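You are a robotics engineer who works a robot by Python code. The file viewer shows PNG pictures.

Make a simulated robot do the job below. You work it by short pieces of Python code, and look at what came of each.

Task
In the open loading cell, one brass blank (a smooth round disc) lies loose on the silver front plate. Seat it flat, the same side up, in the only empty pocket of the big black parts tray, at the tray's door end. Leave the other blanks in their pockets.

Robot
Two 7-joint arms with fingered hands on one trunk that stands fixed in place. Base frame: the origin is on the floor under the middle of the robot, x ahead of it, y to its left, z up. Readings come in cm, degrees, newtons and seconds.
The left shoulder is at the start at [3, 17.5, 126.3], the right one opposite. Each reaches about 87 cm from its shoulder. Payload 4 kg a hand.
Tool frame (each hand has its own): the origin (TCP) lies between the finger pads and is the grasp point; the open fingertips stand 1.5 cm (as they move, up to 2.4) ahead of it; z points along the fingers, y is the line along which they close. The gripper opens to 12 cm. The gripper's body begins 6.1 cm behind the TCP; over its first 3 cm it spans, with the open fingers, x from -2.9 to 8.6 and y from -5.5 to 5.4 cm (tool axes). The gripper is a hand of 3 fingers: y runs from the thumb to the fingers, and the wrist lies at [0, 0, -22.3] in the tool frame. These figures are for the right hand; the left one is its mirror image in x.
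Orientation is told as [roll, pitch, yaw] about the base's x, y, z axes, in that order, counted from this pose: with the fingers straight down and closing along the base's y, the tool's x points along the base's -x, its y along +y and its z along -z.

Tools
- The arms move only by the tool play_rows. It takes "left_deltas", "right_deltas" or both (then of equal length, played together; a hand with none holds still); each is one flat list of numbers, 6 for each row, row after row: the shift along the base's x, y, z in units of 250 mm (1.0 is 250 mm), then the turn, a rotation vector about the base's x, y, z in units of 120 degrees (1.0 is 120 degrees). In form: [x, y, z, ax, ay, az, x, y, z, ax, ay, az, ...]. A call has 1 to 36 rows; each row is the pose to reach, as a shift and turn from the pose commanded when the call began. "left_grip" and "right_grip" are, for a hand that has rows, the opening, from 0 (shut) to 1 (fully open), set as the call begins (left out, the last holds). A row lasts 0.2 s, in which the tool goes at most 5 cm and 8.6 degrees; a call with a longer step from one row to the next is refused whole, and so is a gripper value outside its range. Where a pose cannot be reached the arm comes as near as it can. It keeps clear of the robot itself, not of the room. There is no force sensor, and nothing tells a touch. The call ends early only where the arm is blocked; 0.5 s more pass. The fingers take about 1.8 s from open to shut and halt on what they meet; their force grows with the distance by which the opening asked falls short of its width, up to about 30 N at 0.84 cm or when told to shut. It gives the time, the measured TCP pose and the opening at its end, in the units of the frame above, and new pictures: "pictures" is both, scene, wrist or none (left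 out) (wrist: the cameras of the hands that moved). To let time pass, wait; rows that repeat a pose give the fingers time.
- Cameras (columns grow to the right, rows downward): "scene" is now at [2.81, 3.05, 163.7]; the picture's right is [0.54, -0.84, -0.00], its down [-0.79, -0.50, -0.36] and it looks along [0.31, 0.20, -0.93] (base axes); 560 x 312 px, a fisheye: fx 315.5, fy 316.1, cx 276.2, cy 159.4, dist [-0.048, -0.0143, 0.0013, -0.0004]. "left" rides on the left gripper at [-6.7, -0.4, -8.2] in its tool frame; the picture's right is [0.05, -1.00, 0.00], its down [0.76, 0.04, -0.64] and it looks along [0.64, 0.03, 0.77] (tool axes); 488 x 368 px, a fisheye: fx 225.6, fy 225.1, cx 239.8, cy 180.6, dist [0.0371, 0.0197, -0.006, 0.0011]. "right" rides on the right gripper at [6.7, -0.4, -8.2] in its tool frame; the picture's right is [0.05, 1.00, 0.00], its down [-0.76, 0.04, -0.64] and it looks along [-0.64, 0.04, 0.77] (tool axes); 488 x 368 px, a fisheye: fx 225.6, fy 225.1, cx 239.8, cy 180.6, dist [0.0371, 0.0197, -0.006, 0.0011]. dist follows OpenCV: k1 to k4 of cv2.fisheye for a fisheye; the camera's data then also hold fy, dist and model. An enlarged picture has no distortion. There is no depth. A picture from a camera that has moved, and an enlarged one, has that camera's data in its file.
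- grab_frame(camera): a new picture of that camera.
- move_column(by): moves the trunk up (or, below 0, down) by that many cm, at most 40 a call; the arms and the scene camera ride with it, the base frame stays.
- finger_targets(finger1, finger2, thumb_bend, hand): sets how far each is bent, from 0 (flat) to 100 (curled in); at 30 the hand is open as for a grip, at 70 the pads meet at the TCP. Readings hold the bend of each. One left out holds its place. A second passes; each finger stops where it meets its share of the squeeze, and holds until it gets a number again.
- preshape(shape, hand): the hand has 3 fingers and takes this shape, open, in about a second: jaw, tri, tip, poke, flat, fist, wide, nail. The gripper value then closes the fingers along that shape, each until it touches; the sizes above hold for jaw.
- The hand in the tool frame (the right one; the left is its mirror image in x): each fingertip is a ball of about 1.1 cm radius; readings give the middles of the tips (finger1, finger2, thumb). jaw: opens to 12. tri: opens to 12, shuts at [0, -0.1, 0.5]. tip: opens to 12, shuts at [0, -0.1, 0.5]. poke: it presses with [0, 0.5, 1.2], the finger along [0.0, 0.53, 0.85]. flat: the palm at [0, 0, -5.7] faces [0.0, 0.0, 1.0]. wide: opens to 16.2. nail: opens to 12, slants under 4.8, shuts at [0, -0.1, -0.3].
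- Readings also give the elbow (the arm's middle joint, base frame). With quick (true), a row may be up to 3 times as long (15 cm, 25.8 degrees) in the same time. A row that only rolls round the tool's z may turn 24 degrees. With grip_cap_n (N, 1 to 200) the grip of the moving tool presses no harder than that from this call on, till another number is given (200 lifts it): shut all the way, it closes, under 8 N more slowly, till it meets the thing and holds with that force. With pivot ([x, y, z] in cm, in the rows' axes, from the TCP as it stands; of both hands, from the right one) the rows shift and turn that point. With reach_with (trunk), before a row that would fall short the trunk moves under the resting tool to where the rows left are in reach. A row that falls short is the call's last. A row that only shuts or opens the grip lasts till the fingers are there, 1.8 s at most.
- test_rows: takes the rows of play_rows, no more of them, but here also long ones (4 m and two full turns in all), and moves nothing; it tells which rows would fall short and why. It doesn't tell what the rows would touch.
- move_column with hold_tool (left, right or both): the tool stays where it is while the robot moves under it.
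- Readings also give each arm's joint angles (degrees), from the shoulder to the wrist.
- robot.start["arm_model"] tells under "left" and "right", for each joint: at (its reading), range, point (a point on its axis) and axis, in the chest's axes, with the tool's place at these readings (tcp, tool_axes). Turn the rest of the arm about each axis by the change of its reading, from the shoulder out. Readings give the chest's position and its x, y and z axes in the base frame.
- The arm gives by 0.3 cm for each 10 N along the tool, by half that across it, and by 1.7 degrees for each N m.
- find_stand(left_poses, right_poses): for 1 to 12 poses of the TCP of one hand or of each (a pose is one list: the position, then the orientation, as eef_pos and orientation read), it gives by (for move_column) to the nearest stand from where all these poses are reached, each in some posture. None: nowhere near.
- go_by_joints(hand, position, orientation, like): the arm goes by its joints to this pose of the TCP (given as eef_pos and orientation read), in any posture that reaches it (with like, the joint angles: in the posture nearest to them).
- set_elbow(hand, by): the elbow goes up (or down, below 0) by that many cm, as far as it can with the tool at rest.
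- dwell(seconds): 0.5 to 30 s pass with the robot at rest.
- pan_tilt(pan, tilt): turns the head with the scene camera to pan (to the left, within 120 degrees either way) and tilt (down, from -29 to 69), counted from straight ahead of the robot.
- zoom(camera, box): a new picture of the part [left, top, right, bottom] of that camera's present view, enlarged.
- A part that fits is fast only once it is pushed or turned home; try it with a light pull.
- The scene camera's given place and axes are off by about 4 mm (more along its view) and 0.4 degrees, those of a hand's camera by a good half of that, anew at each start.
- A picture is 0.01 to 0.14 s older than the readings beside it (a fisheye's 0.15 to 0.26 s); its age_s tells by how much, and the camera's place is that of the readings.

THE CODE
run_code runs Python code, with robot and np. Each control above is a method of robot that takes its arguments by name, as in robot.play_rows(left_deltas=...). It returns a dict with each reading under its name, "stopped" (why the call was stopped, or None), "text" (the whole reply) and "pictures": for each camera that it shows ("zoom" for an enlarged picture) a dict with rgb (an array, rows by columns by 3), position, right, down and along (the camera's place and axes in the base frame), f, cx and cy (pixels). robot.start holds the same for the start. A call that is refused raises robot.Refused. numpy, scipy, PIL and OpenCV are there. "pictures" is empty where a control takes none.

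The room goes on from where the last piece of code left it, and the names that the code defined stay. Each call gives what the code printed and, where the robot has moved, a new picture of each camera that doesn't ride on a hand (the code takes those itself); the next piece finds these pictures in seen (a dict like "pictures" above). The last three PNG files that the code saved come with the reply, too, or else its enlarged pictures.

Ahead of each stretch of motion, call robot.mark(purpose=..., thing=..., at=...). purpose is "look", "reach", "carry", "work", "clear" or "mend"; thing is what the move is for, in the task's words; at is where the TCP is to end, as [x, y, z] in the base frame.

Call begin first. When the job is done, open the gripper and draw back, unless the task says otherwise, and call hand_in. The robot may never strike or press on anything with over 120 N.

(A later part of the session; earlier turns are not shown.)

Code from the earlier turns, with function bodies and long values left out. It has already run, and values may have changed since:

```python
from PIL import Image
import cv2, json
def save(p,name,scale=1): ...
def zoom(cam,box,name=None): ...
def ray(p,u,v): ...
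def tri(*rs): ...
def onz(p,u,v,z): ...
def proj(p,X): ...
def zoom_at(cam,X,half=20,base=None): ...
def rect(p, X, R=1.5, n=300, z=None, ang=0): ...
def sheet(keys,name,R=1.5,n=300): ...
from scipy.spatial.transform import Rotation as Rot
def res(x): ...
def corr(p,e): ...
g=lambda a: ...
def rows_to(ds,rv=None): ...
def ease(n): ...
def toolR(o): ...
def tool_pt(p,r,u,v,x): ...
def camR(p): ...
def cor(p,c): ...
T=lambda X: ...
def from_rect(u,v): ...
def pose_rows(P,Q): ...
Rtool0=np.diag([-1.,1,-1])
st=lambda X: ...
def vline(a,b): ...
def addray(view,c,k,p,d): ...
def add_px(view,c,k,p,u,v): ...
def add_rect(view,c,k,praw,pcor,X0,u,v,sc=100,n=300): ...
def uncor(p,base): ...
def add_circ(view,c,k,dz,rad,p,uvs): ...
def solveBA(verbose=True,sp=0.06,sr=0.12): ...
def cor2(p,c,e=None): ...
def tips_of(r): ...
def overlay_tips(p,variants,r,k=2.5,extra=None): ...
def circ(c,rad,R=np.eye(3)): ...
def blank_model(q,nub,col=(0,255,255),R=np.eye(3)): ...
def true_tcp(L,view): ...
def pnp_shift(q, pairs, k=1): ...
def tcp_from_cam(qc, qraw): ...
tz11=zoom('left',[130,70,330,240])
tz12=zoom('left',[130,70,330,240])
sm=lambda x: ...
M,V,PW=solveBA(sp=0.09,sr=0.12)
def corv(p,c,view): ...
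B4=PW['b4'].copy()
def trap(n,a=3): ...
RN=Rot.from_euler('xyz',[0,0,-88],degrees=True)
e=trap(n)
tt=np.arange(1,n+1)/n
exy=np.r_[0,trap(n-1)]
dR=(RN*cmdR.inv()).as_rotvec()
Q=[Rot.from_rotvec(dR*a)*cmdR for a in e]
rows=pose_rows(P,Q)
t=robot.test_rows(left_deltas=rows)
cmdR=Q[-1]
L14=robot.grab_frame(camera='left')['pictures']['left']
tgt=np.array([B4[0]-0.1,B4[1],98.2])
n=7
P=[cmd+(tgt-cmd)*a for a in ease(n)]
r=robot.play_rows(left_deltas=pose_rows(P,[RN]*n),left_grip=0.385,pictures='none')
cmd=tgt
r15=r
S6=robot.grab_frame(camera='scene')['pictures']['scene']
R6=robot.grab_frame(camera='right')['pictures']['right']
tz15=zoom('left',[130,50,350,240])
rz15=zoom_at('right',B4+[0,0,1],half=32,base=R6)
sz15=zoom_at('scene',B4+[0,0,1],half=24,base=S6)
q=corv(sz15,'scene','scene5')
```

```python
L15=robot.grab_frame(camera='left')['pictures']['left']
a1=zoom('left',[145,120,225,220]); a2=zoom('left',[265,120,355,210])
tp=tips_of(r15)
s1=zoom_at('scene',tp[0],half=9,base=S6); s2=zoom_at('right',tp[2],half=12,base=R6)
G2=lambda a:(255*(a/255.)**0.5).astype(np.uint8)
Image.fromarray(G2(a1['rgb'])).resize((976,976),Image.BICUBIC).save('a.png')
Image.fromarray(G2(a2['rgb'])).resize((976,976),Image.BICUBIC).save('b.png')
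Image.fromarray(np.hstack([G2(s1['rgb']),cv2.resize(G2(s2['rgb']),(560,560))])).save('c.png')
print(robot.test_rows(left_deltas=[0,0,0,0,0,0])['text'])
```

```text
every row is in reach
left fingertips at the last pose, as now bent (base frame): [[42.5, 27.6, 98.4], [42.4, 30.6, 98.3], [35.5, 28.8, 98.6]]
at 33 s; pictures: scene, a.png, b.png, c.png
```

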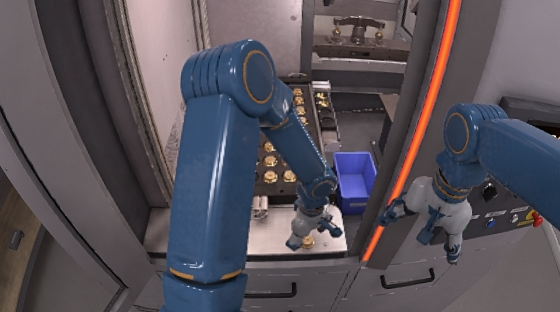

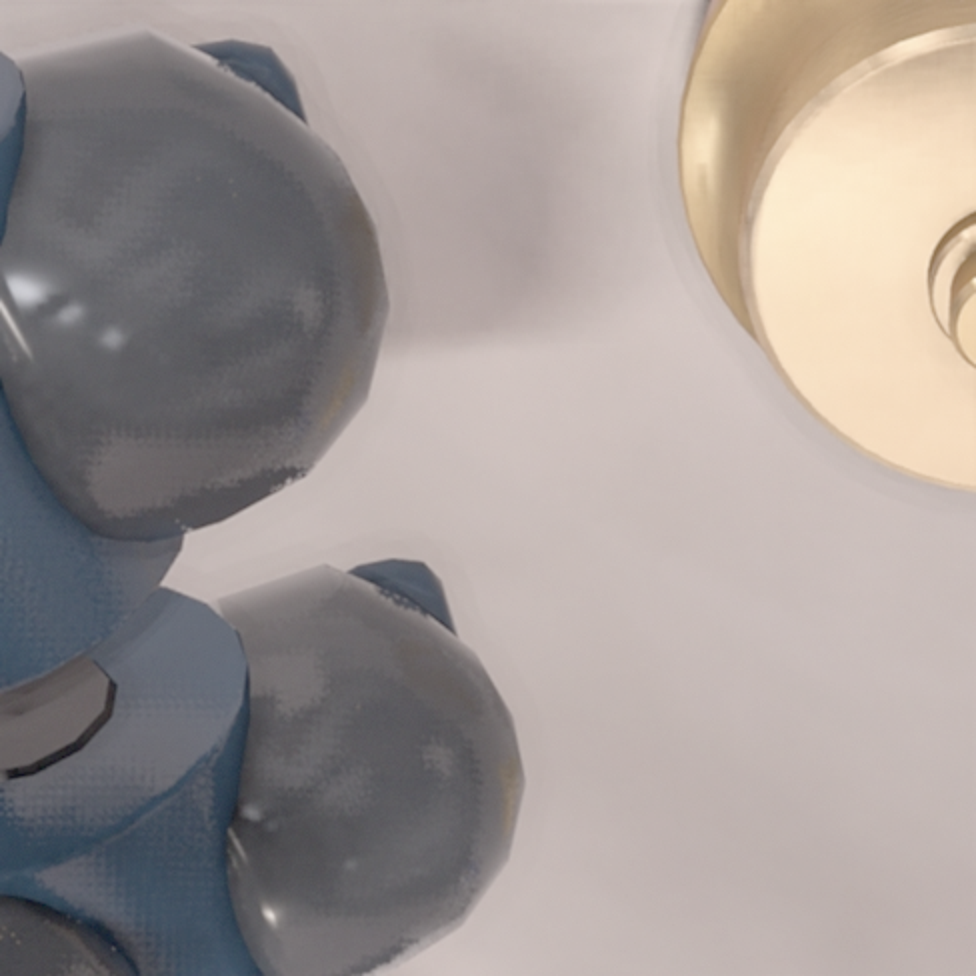

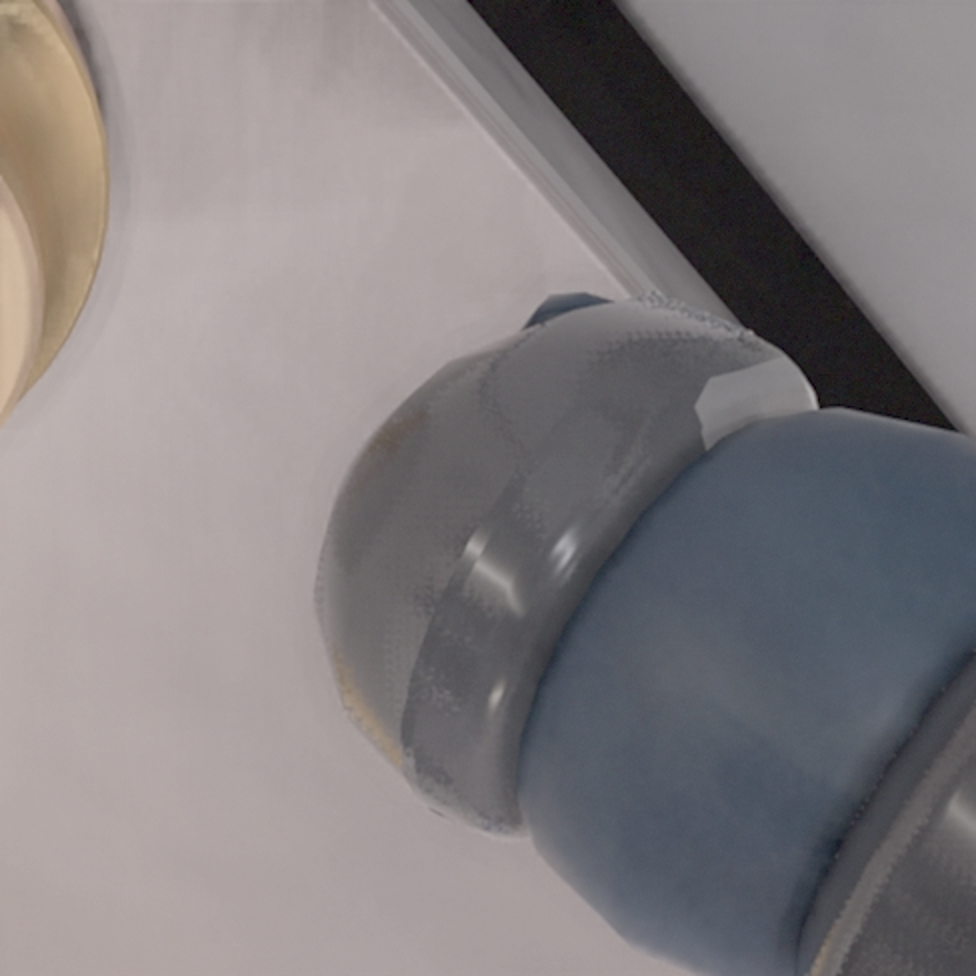

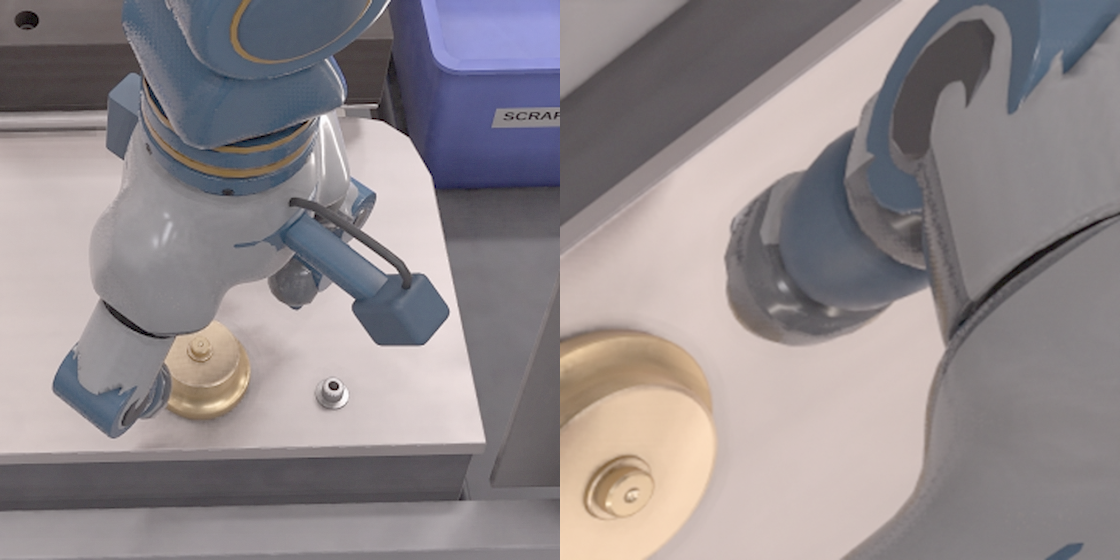

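```python
add_px('left15','left','b4',tz15,604/2.5,686/2.5); add_px('left15','left','sRF',tz15,283/2.5,193/2.5)
add_px('scene6','scene','b4',sz15,556/2,567/2); add_px('scene6','scene','sRF',sz15,822/2,651/2)
P0=dict(PW); M,V,PW=solveBA(sp=0.09,sr=0.12)
qa1=corv(a1,'left','left15'); qa2=corv(a2,'left','left15'); qs=corv(sz15,'scene','scene6')
o15,Rt15=tcp_from_cam(qa1,a1); print('tcp',o15,cmd)
T15=lambda X:Rt15.T@(X-o15)
X,e=tri(ray(qa1,272/2,45/2),ray(qs,748/2,497/2)); print('near nail corner',X,T15(X),e)
def tl(q,u,v): o,d=ray(q,u,v); return T15(o),Rt15.T@d
(o,d1),(_,d2)=tl(qa1,272/2,45/2),tl(qa1,427/2,563/2)
dz=2.86/(d2[0]/d2[2]-d1[0]/d1[2]); print('by spacing',o+d1*dz/d1[2],o+d2*dz/d2[2])
for nm,q,uv in [('near nail end',qa1,(304,115)),('far nail end',qa1,(455,630)),('thumb nail',qa2,(550,295)),('thumb nail',qa2,(525,327))]:
    o,d=tl(q,uv[0]/2,uv[1]/2); print(nm,[ (o+d*(z-o[2])/d[2]).round(2) for z in (0.8,1.1)])
for nm,q,uv in [('near pad',qa1,(388,305)),('far pad',qa1,(523,778)),('thumb pad',qa2,(315,600))]:
    o,d=tl(q,uv[0]/2,uv[1]/2); print(nm,[ (o+d*(z-o[2])/d[2]).round(2) for z in (-0.3,0.1)])
print('blank',T15(PW['b4']))
```

```text
cost 32.067365999768626 dr 0.009730518274475934
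scene [-0.08  0.21 -0.73  0.26 -0.11  0.44] [0.23 0.22 0.2  0.16 0.17 0.14]
left [ 0.05  0.12  0.62 -0.15  0.23 -0.31] [0.08 0.13 0.13 0.1  0.13 0.13]
right [ 0.04  0.21 -0.   -0.06 -0.03  0.12] [0.12 0.14 0.15 0.13 0.14 0.14]
left0 [ 0.02  0.01  0.07  0.01 -0.07  0.12]
left1 [ 0.05  0.04  0.12 -0.06 -0.04  0.08]
left13 [ 0.02 -0.1  -0.08  0.04 -0.01  0.01]
left15 [-0.01 -0.03  0.05  0.    0.   -0.01]
left2 [-0.01 -0.02 -0.1   0.01  0.22 -0.29]
left3 [-0.06  0.12  0.05 -0.05 -0.04 -0.01]
right0 [ 0.01  0.01  0.    0.01 -0.01  0.04]
right2 [ 0.    0.01 -0.01 -0.    0.01  0.01]
right3 [-0.    0.01  0.01 -0.01 -0.01  0.  ]
right5 [-0.01  0.01 -0.   -0.02  0.   -0.01]
scene0 [-0.01  0.02 -0.06  0.06 -0.08 -0.05]
scene1 [ 0.   -0.01 -0.03  0.    0.02  0.04]
scene3 [ 0.01 -0.    0.04 -0.02  0.02 -0.01]
scene5 [-0.01 -0.    0.02 -0.02  0.03  0.08]
scene6 [ 0.   -0.    0.    0.01  0.   -0.  ]
blank [37.89 35.39 96.71] [0.08 0.08 0.18]
n1 [ 34.34  61.11 100.63] [0.1  0.11 0.18]
n2 [ 38.31  57.12 100.63] [0.09 0.1  0.18]
n4 [ 46.21  49.25 100.62] [0.09 0.09 0.18]
sRF [41.89 24.55 95.26] [0.08 0.08 0.19]
sLR [25.14 56.96 95.25] [0.09 0.1  0.19]
sLF [17.35 49.19 95.25] [0.09 0.09 0.19]
h3 [ 35.44  50.73 100.6 ] [0.08 0.09 0.18]
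h4 [ 43.78  42.39 100.59] [0.09 0.08 0.18]
b2 [42.47 27.62 96.72] [0.08 0.08 0.18]
sRR [49.5  32.1  95.32] [0.11 0.1  0.2 ]
b4 [39.04 28.86 96.77] [0.08 0.09 0.19]
m3 [ 46.85  57.71 100.64] [0.1  0.11 0.19]
tcp [39.06 29.11 98.28] [38.98 28.86 98.2 ]
near nail corner [42.44 26.98 97.28] [-2.25  3.3   0.99] [0.02269124266307031, 0.022691242663067948]
by spacing [-2.57  3.    0.31] [0.29 3.   0.31]
near nail end [array([-2.01,  3.15,  0.8 ]), array([-1.86,  3.27,  1.1 ])]
far nail end [array([1.17, 3.16, 0.8 ]), array([1.42, 3.28, 1.1 ])]
thumb nail [array([-0.96, -3.78,  0.8 ]), array([-0.78, -3.9 ,  1.1 ])]
thumb nail [array([-0.8, -3.7,  0.8]), array([-0.61, -3.81,  1.1 ])]
near pad [array([-1.64,  2.58, -0.3 ]), array([-1.39,  2.74,  0.1 ])]
far pad [array([ 1.26,  2.59, -0.3 ]), array([1.66, 2.74, 0.1 ])]
thumb pad [array([-0.09, -2.59, -0.3 ]), array([ 0.23, -2.71,  0.1 ])]
blank [-0.26 -0.03  1.51]
at 33 s; pictures: none, as the robot has not moved
```

```python
r=robot.finger_targets(finger1=54,finger2=54,thumb_bend=54,hand='left'); r16=r
print(r['text'])
tz16=zoom('left',[130,50,350,240]); q=corv(tz16,'left','left15')
overlay_tips(tz16,[(q,(0,255,0))],r16,k=2.5,extra=blank_model(q,PW['b4'])).save('a.png')
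```

```text
time_s: 34.0
left_eef_pos: [39.07, 29.05, 98.2]
left_orientation: [0.1, 0.1, -88.0]
left_finger_gap: 5.08
left_shape: fingers
left_bend: [59.0, 59.0, 54.0]
left_fingertips: [[-1.44, 2.98, 0.12], [1.54, 3.03, 0.06], [0.04, -3.35, 0.24]]
left_joint angles: [20.7, 35.4, 1.4, 120.3, -50.5, 26.0, 28.6]
left_elbow: [23.67, 33.33, 146.86]
right_eef_pos: [37.68, 5.1, 125.02]
right_orientation: [0.0, 0.0, 0.0]
right_finger_gap: 12.02
right_shape: jaw
right_bend: [30.0, 30.0, 30.0]
right_fingertips: [[1.5, 7.03, 0.53], [-1.5, 6.94, 0.5], [-0.02, -7.15, 0.27]]
right_joint angles: [-37.4, 26.9, 2.6, 101.0, -18.0, 66.4, -40.8]
right_elbow: [17.47, -16.35, 156.56]
trunk travel left (down, up): [-32.5, 21.5]
chest position: [0.04, -0.06, 126.25]
chest axes: [[1.0, 0.0, -0.0004], [0.0, 1.0, 0.0], [0.0004, 0.0, 1.0]]
head pan, tilt: [43.9, 44.9]
at 34 s; pictures: scene, a.png
```

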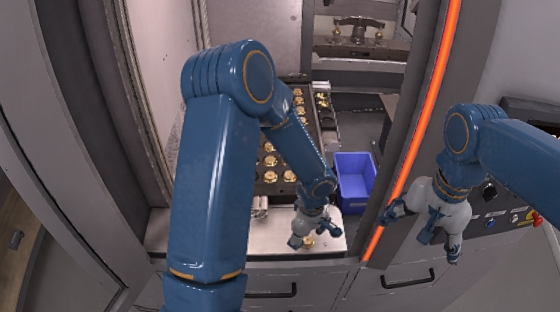

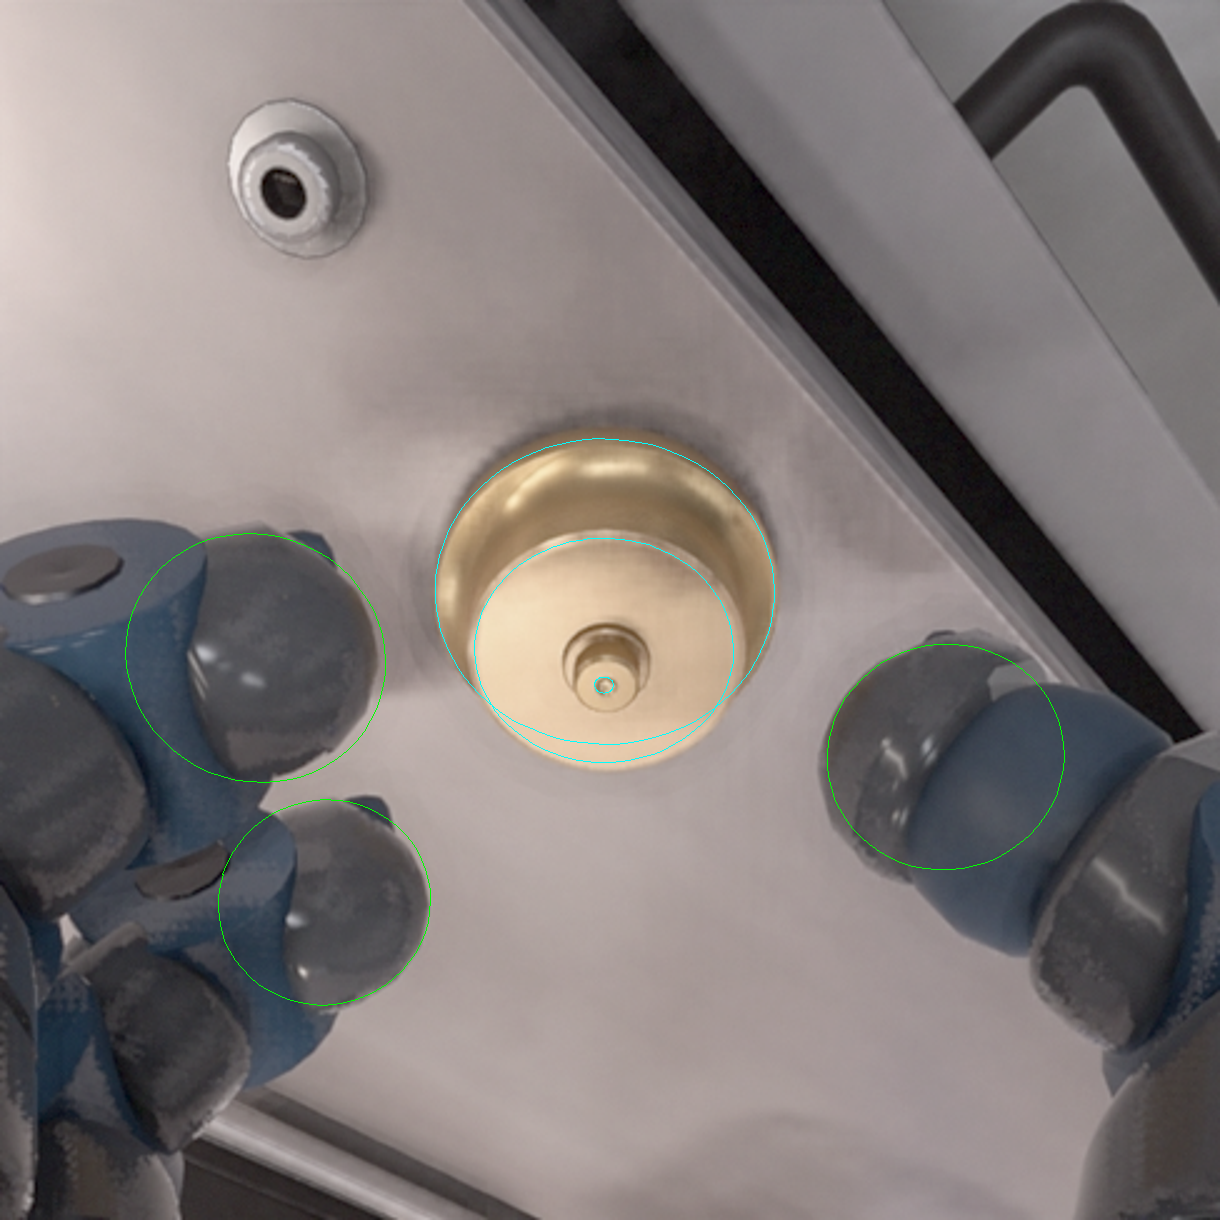

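```python
print(robot.test_rows(left_deltas=[0,0,0,0,0,0])['text']); print(tips_of(r16))
tz17=zoom('left',[130,50,350,240]); q=corv(tz17,'left','left15')
overlay_tips(tz17,[(q,(0,255,0))],r16,k=2.5,extra=blank_model(q,PW['b4'])).save('a.png')
```

```text
every row is in reach
left fingertips at the last pose, as now bent (base frame): [[42.0, 27.6, 98.1], [41.9, 30.6, 98.1], [35.6, 28.8, 98.0]]
[[42.1  27.72 98.08]
 [42.04 30.69 98.15]
 [35.72 28.97 97.95]]
at 34 s; pictures: scene, a.png
```

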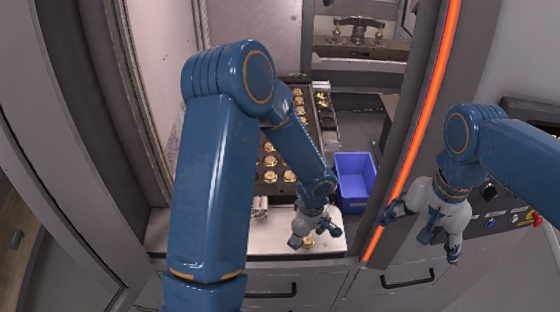

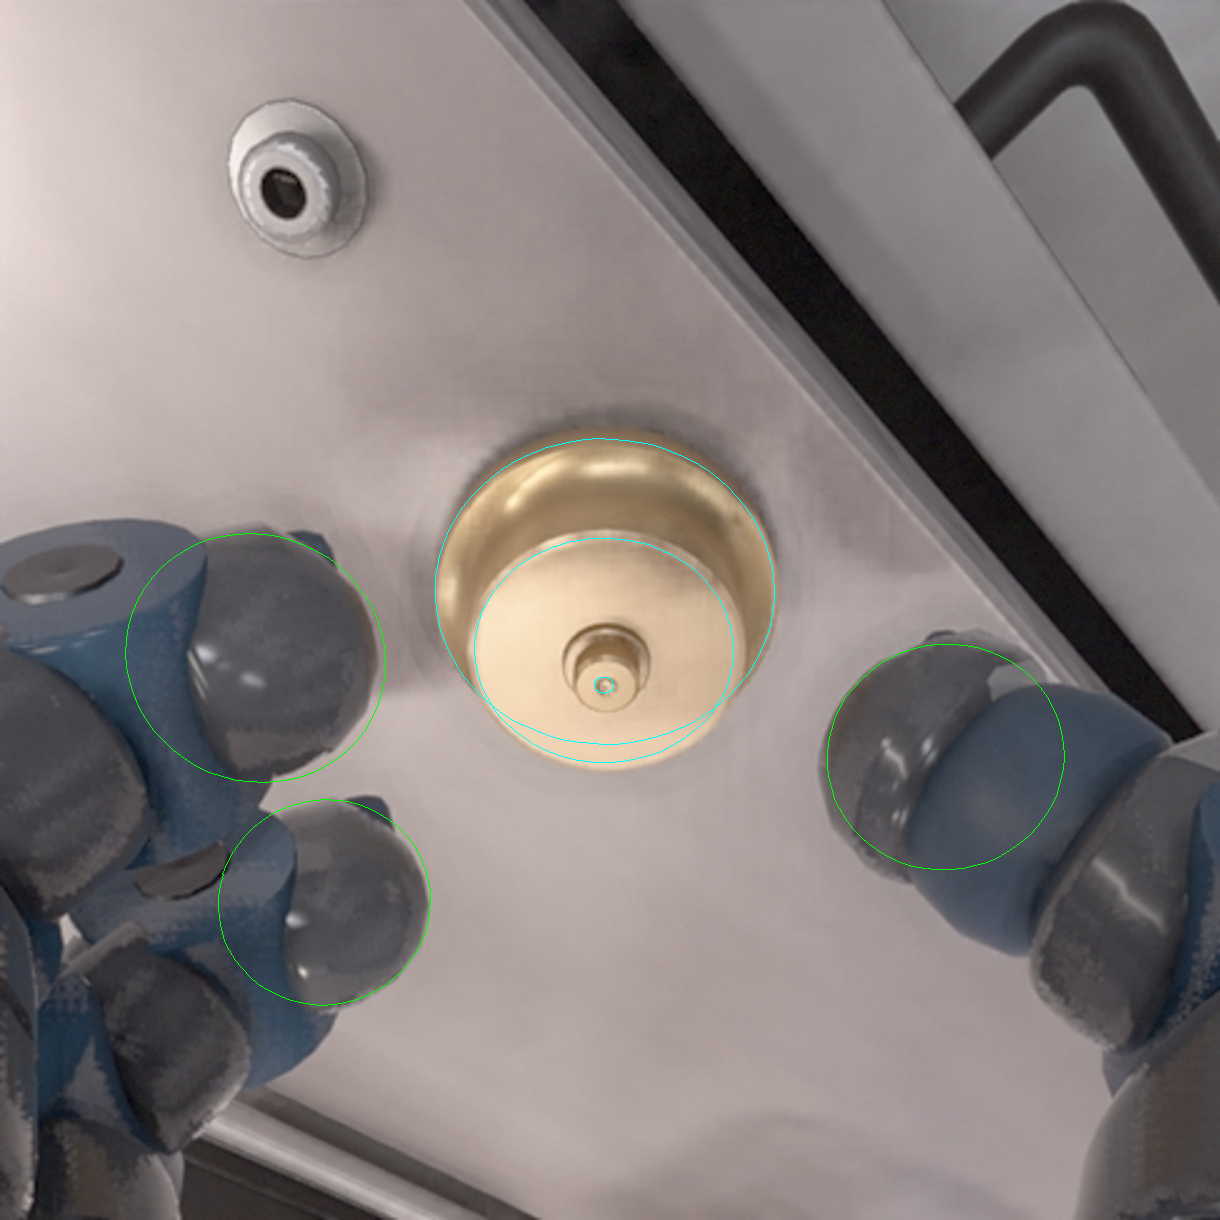

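```python
r=robot.preshape(shape='jaw',hand='left')
print(r['time_s'],r['left_bend'],r['left_fingertips'])
RG2=Rot.from_euler('xyz',[3.0,0,-88],degrees=True)
B4=PW['b4'].copy(); B4[2]=96.72; plate=96.72-2.05
want=np.r_[B4[:2],plate+1.27]-RG2.as_matrix()@Rtool0@np.array([0,0.2,0.42]); print('want',want)
err=o15-cmd; print('err',err)
tgt=np.r_[want[:2]-0.6*err[:2],97.7]
n=6; e=ease(n); P=[cmd+(tgt-cmd)*a for a in e]; dR=(RG2*cmdR.inv()).as_rotvec(); Q=[Rot.from_rotvec(dR*a)*cmdR for a in e]
r=robot.play_rows(left_deltas=pose_rows(P,Q),left_grip=0.36,grip_cap_n=16,pictures='none'); cmd=tgt; cmdR=RG2; r18=r
print(r['text'])
```

```text
34.9 [32.0, 32.0, 30.0] [[-1.52, 6.69, 0.56], [1.48, 6.71, 0.62], [0.03, -6.96, 0.41]]
want [38.82 28.85 96.35]
err [0.08 0.25 0.08]
time_s: 36.6
left_eef_pos: [38.79, 28.81, 97.75]
left_orientation: [2.7, -0.1, -88.0]
left_finger_gap: 4.71
left_shape: jaw
left_bend: [54.0, 55.0, 55.0]
left_fingertips: [[-1.46, 3.42, 0.46], [1.58, 3.41, 0.54], [0.07, -3.49, 0.38]]
left_joint angles: [18.4, 35.3, -2.2, 122.8, -54.7, 20.4, 33.0]
left_elbow: [23.94, 32.78, 147.58]
right_eef_pos: [37.68, 5.1, 125.02]
right_orientation: [0.0, 0.0, 0.0]
right_finger_gap: 12.02
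right_shape: jaw
right_bend: [30.0, 30.0, 30.0]
right_fingertips: [[1.5, 7.03, 0.53], [-1.5, 6.94, 0.5], [-0.02, -7.15, 0.27]]
right_joint angles: [-37.4, 26.9, 2.6, 101.0, -18.0, 66.4, -40.8]
right_elbow: [17.47, -16.35, 156.56]
left joints allow a turn about the tool's z of: [220.0, -250.0]
trunk travel left (down, up): [-32.5, 21.5]
chest position: [0.04, -0.05, 126.25]
chest axes: [[1.0, 0.0, -0.0003], [0.0, 1.0, -0.0001], [0.0003, 0.0001, 1.0]]
head pan, tilt: [43.9, 44.9]
at 37 s; pictures: scene
```

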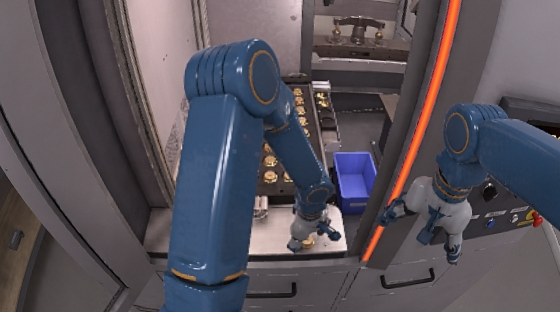

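```python
tz18=zoom('left',[130,50,350,240]); q=cor2(tz18,'left')
overlay_tips(tz18,[(q,(0,255,0))],r18,k=2.5,extra=blank_model(q,B4)+[(q,circ(PW['sRF'],0.2),(255,0,0))]).save('a.png')
```

```text
at 37 s; pictures: a.png
```

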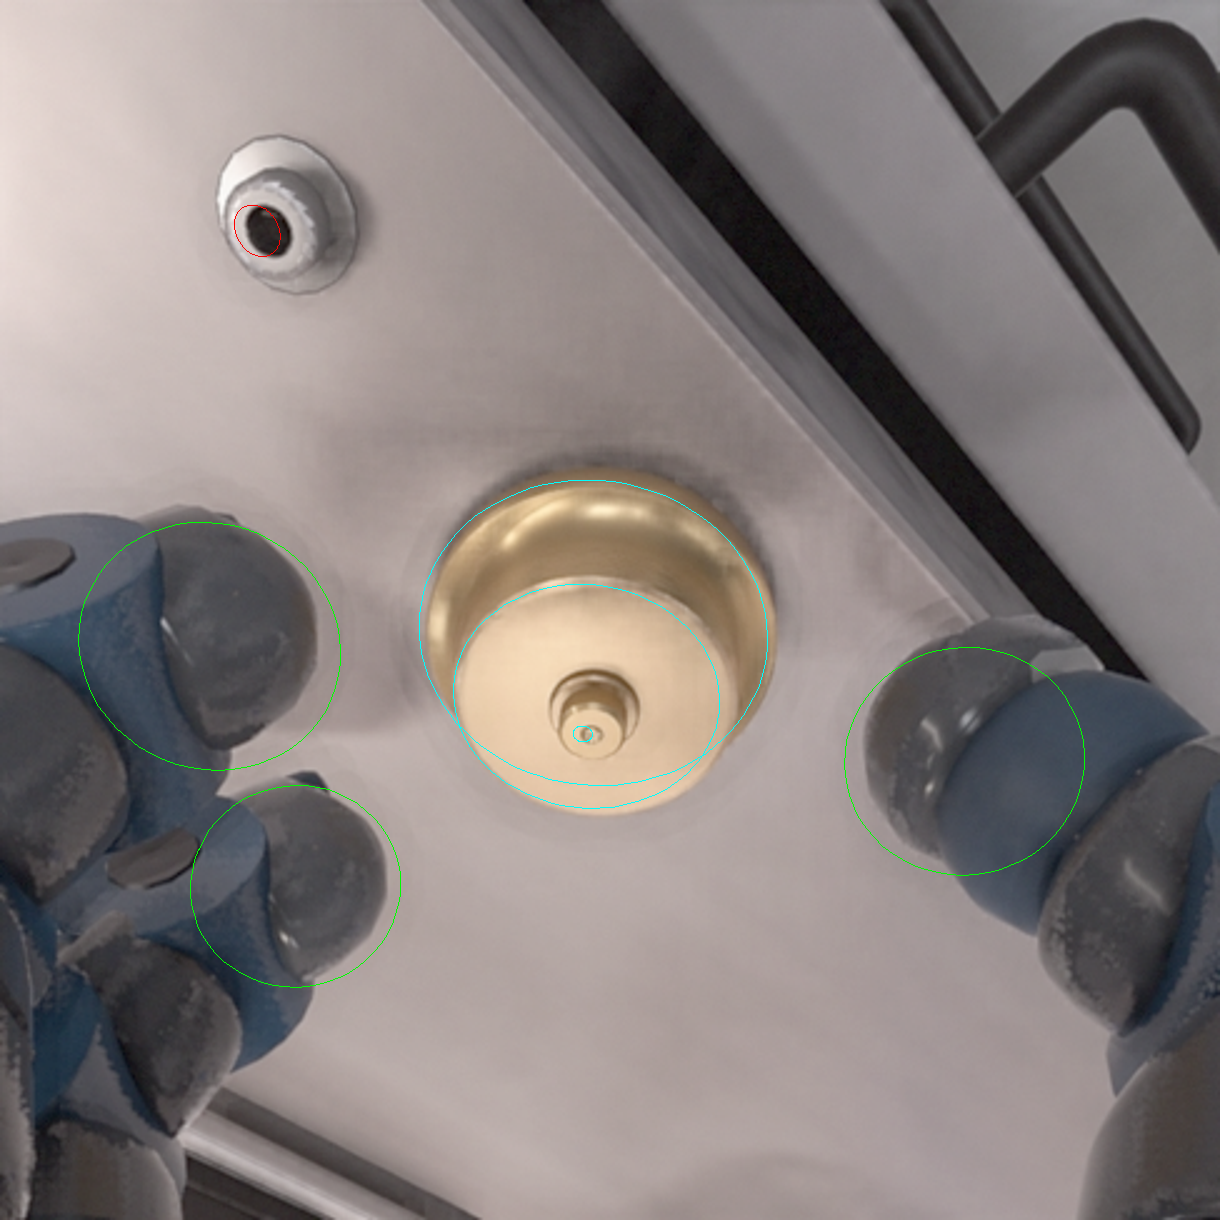

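```python
q18,t=pnp_shift(cor2(tz18,'left'),[(PW['sRF'],(268,232)),(B4,(591,734))],2.5); print(t)
o,Rt=tcp_from_cam(q18,tz18); print('tcp',o,cmd,'blank in tool',Rt.T@(B4-o))
want=np.r_[B4[:2],plate+1.22]-Rt@np.array([0,0.2,0.42]); print(want,want-o)
tgt=cmd+(want-o)
n=3; P=[cmd+(tgt-cmd)*a for a in ease(n)]
r=robot.play_rows(left_deltas=pose_rows(P,[RG2]*n),pictures='none'); cmd=tgt; r19=r
print(r['time_s'],r['left_eef_pos'],r['left_orientation'],r['stopped'],r['left_fingertips'],cmd)
tz19=zoom('left',[130,50,350,240]); q=cor2(tz19,'left')
overlay_tips(tz19,[(q,(0,255,0))],r19,k=2.5,extra=blank_model(q,B4)+[(q,circ(PW['sRF'],0.2),(255,0,0))]).save('a.png')
```

```text
[ 0.08 -0.01  0.02]
tcp [38.89 28.91 97.62] [38.77 28.7  97.7 ] blank in tool [-0.05  0.11  0.9 ]
[38.82 28.85 96.3 ] [-0.07 -0.06 -1.32]
37.7 [38.77, 28.69, 96.34] [2.7, -0.1, -88.0] None [[-1.51, 3.2, 0.4], [1.53, 3.3, 0.59], [0.03, -3.37, 0.3]] [38.7  28.64 96.38]
at 38 s; pictures: scene, a.png
```

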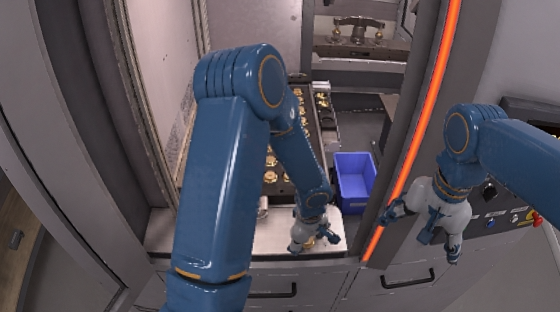

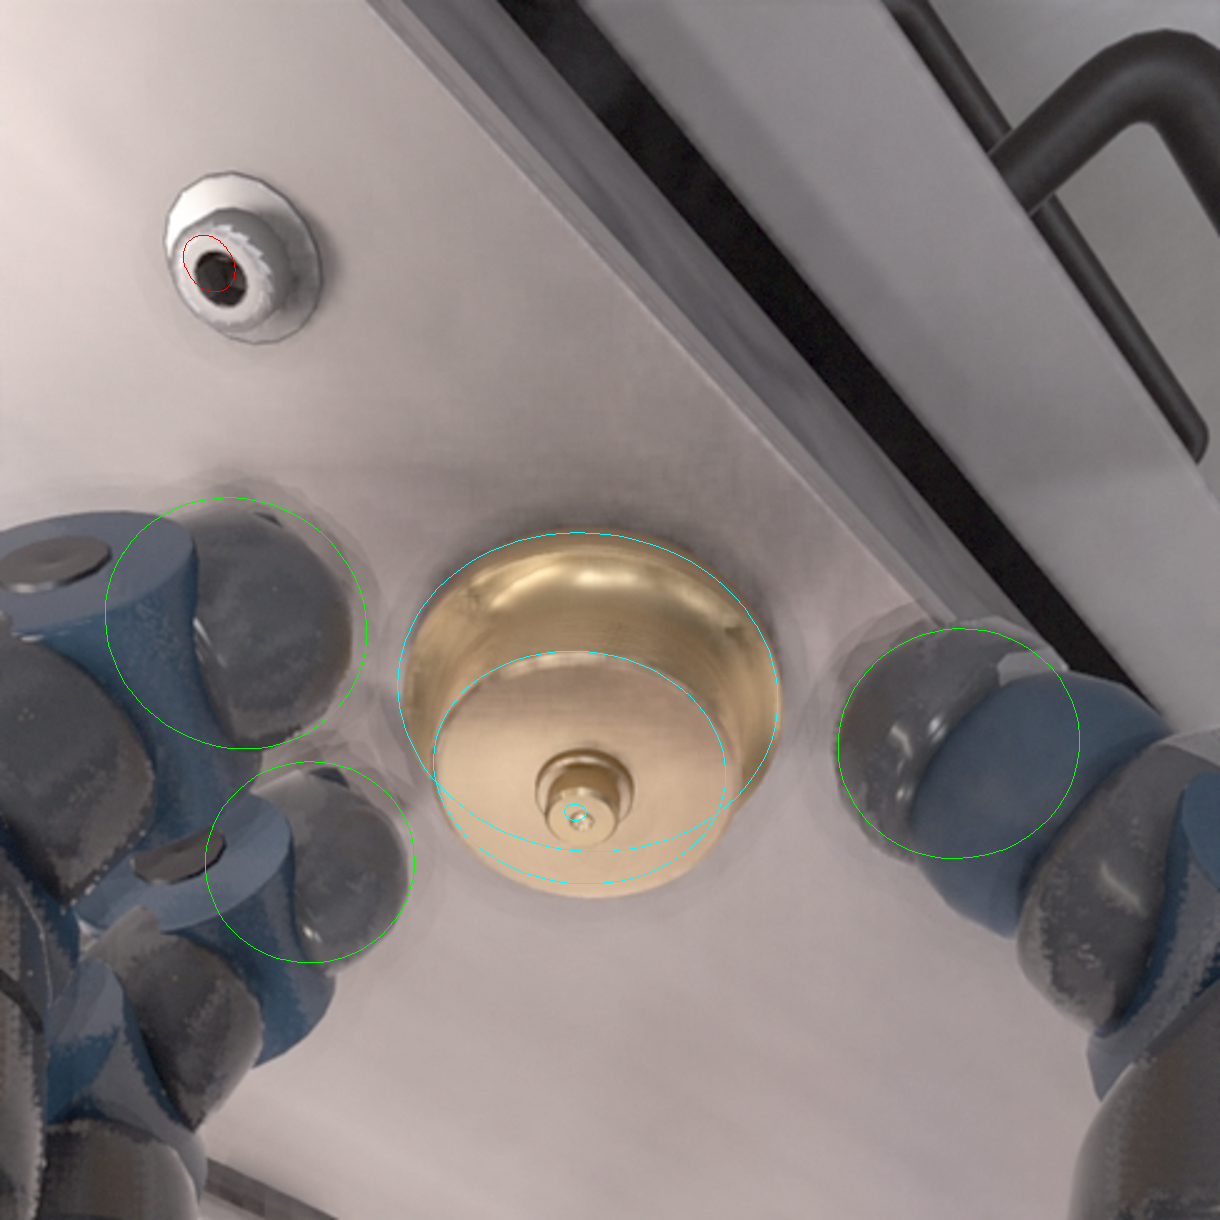

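```python
q19,t=pnp_shift(cor2(tz19,'left'),[(PW['sRF'],(220,279)),(B4,(582,820))],2.5); o,Rt=tcp_from_cam(q19,tz19); print('tcp',o,'blank in tool',Rt.T@(B4-o))
r=robot.play_rows(left_deltas=[0,0,0,0,0,0]*3,left_grip=1.4/12,grip_cap_n=16,pictures='none'); r20=r
print(r['time_s'],r['left_eef_pos'],r['left_orientation'],r['stopped'],r['left_finger_gap'],r['left_bend'],r['left_fingertips'])
tz20=zoom('left',[130,50,350,240]); q=cor2(tz20,'left')
overlay_tips(tz20,[(q,(0,255,0))],r20,k=2.5,extra=blank_model(q19,B4)).save('a.png')
```

```text
tcp [38.88 28.82 96.33] blank in tool [ 0.03  0.18 -0.38]
39.2 [38.73, 28.72, 96.32] [2.8, -0.1, -88.0] None 2.61 [63.0, 62.0, 61.0] [[-1.64, 2.16, 0.41], [1.57, 2.27, 0.49], [-0.03, -2.34, 0.11]]
at 39 s; pictures: scene, a.png
```

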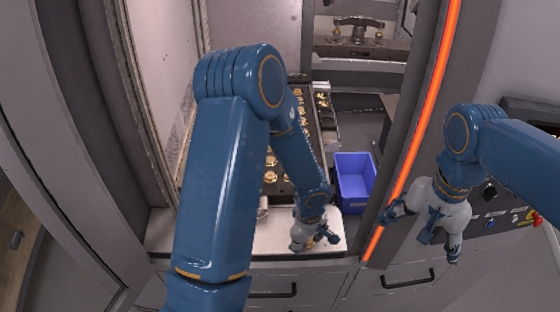

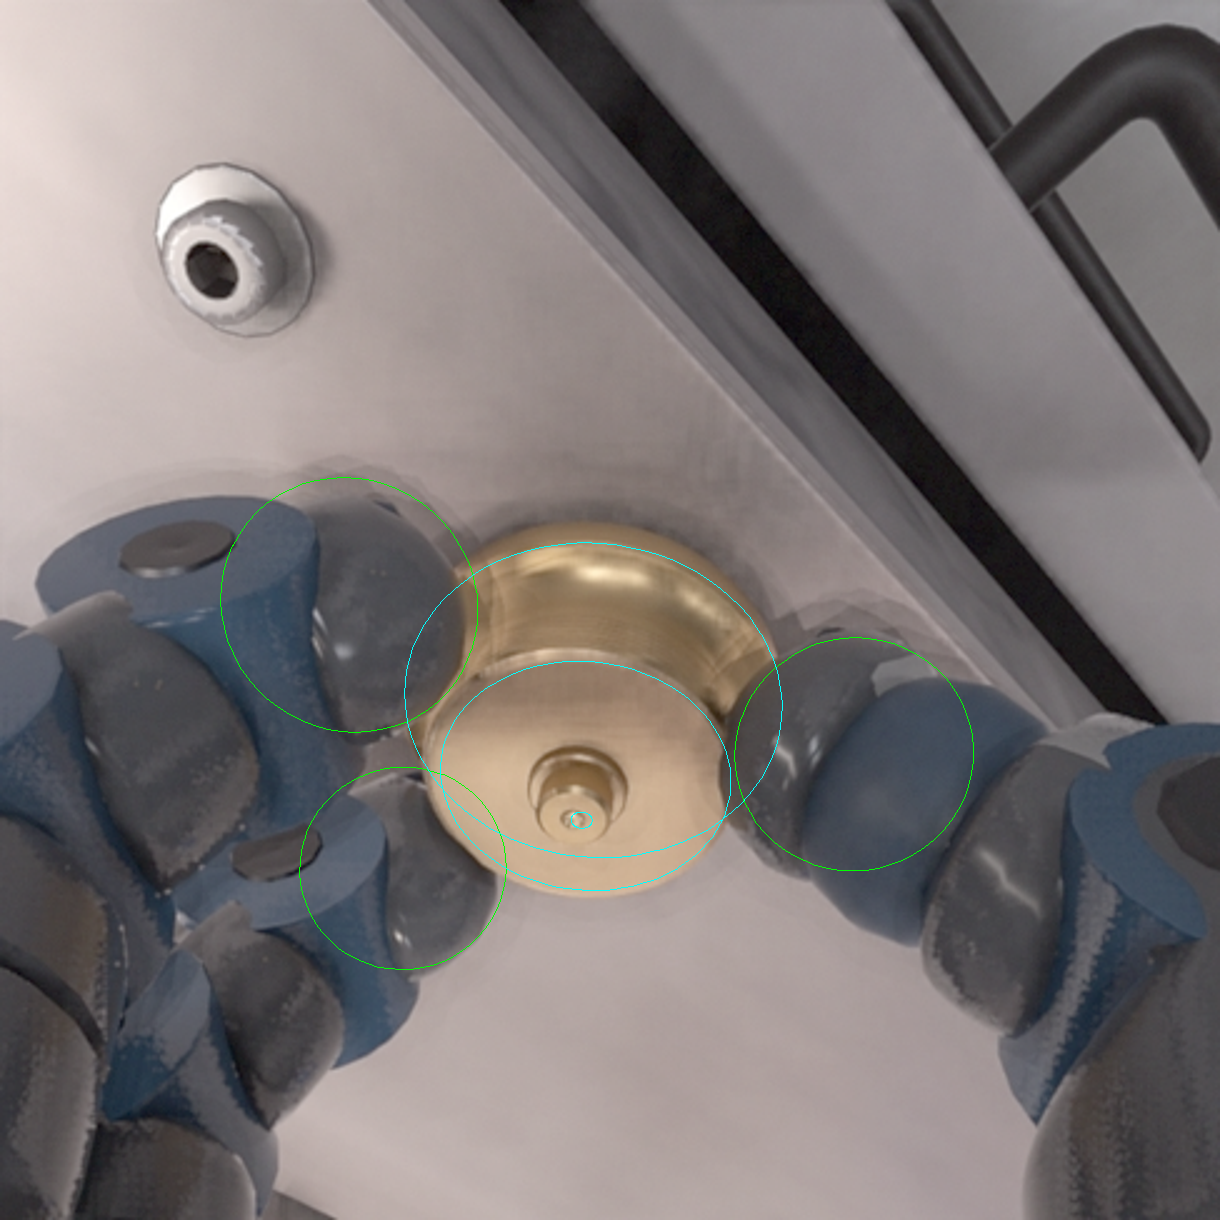

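```python
robot.mark(purpose='carry',thing='the brass blank, to the empty pocket of the parts tray',at=[42.1,53.2,101.0])
P=[cmd+[0,0,h] for h in (0.08,0.2,0.4,0.65,0.9,1.1,1.2)]
r=robot.play_rows(left_deltas=pose_rows(P,[RG2]*len(P)),pictures='none'); cmd=P[-1]; r21=r
print(r['time_s'],r['left_eef_pos'],r['left_orientation'],r['stopped'],r['left_finger_gap'],r['left_bend'],r['left_fingertips'])
tz21=zoom('left',[130,50,350,240])
Image.fromarray(np.hstack([g(tz20['rgb'][170:420,60:420]),g(tz21['rgb'][170:420,60:420])])).resize((1800,625),Image.BICUBIC).save('a.png')
Image.fromarray(np.dstack([tz20['rgb'][...,0],tz21['rgb'][...,0],tz21['rgb'][...,0]])[170:420,60:420]).resize((1440,1000),Image.BICUBIC).save('b.png')
```

```text
41.1 [38.73, 28.67, 97.63] [2.7, -0.1, -87.9] None 2.06 [75.0, 76.0, 65.0] [[-1.49, 1.35, 0.18], [1.59, 1.39, 0.16], [0.06, -1.38, -0.22]]
at 41 s; pictures: scene, a.png, b.png
```

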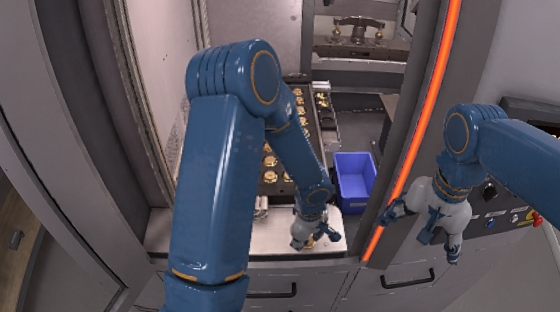

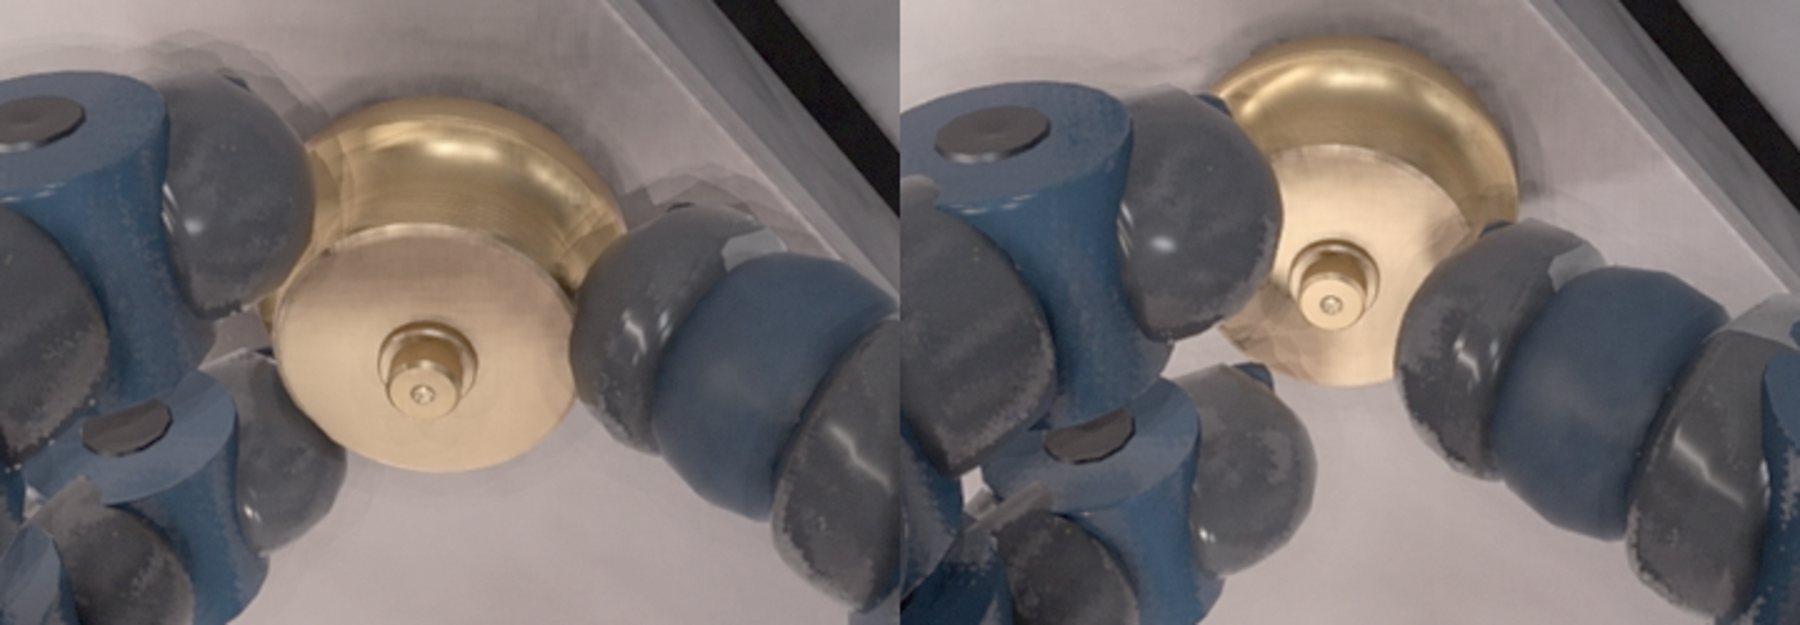

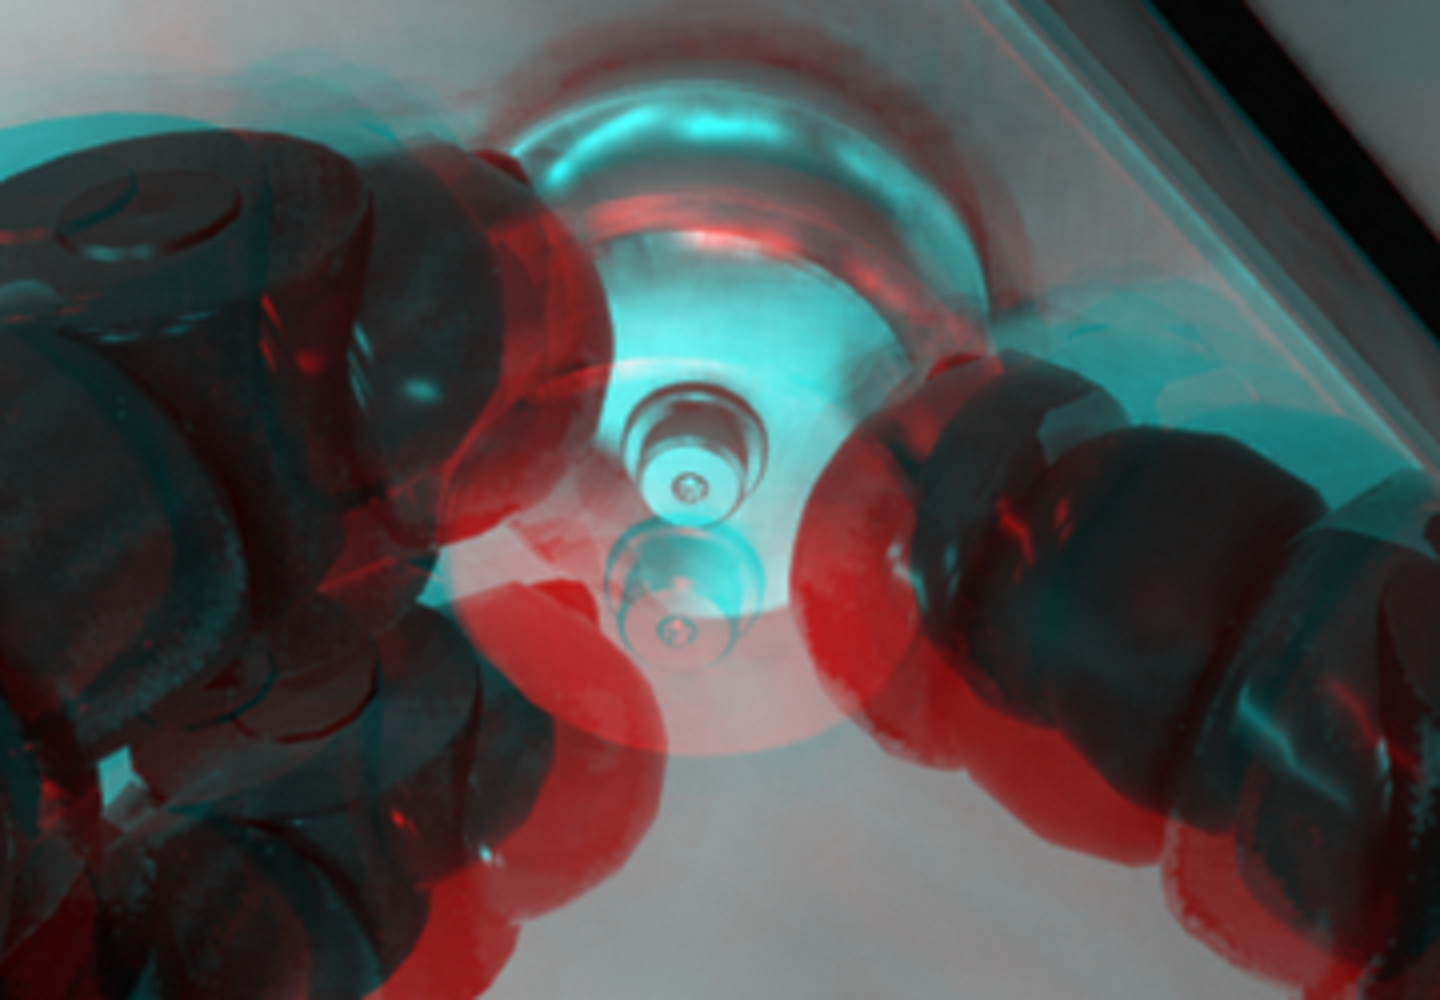

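```python
print(robot.test_rows(left_deltas=[0,0,0,0,0,0])['text'])
tz22=zoom('left',[130,50,350,240])
def shift_of(A,B_,box):
    x0,y0,x1,y1=box
    a=cv2.cvtColor(A,cv2.COLOR_RGB2GRAY).astype(np.float32); b=cv2.cvtColor(B_,cv2.COLOR_RGB2GRAY).astype(np.float32)
    hp=lambda x:cv2.GaussianBlur(x,(0,0),0.8)-cv2.GaussianBlur(x,(0,0),4)
    a=cv2.resize(hp(a),None,fx=5,fy=5,interpolation=cv2.INTER_CUBIC); b=cv2.resize(hp(b),None,fx=5,fy=5,interpolation=cv2.INTER_CUBIC)
    m=8; T_=a[y0*5:y1*5,x0*5:x1*5]; S_=b[(y0-m)*5:(y1+m)*5,(x0-m)*5:(x1+m)*5]
    R_=cv2.matchTemplate(S_,T_,cv2.TM_CCOEFF_NORMED); _,mx,_,loc=cv2.minMaxLoc(R_)
    return (loc[0]/5-m,loc[1]/5-m,round(mx,2))
for nm,box in [('nub',(238,270,290,322)),('flange top',(240,162,300,180)),('rim top',(240,220,290,236)),('rim bottom',(240,330,300,348)),('dip1',(55,168,115,202)),('dip2',(102,312,150,340)),('thumb shell',(392,228,430,256)),('thumb front',(322,265,340,300))]:
    print(nm,shift_of(tz11['rgb'],tz12['rgb'],box))
print('px per cm',tz11['f']/10.2, tz11['cx'],tz12['cx'],tz11['cy'],tz12['cy'])
Image.fromarray(np.dstack([tz11['rgb'][...,0],tz12['rgb'][...,0],tz12['rgb'][...,0]])[130:400,20:480]).resize((1610,945),Image.BICUBIC).save('a.png')
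Image.fromarray(np.hstack([g(tz21['rgb'][150:420,60:420]),g(tz22['rgb'][150:420,60:420])])).resize((1800,675),Image.BICUBIC).save('b.png')
```

```text
every row is in reach
left fingertips at the last pose, as now bent (base frame): [[40.1, 27.3, 97.5], [39.8, 30.3, 97.5], [37.4, 28.7, 97.7]]
nub (-1.7999999999999998, -0.20000000000000018, 0.96)
flange top (0.1999999999999993, 0.0, 0.9)
rim top (-0.7999999999999998, -0.20000000000000018, 0.98)
rim bottom (0.1999999999999993, -0.40000000000000036, 0.5)
dip1 (-1.0, -0.20000000000000018, 0.99)
dip2 (-0.20000000000000018, 0.1999999999999993, 0.95)
thumb shell (-1.4000000000000004, 0.1999999999999993, 0.92)
thumb front (-0.7999999999999998, 0.0, 0.7)
px per cm 46.911764705882355 270.8 270.8 311.2 311.2
at 41 s; pictures: scene, a.png, b.png
```

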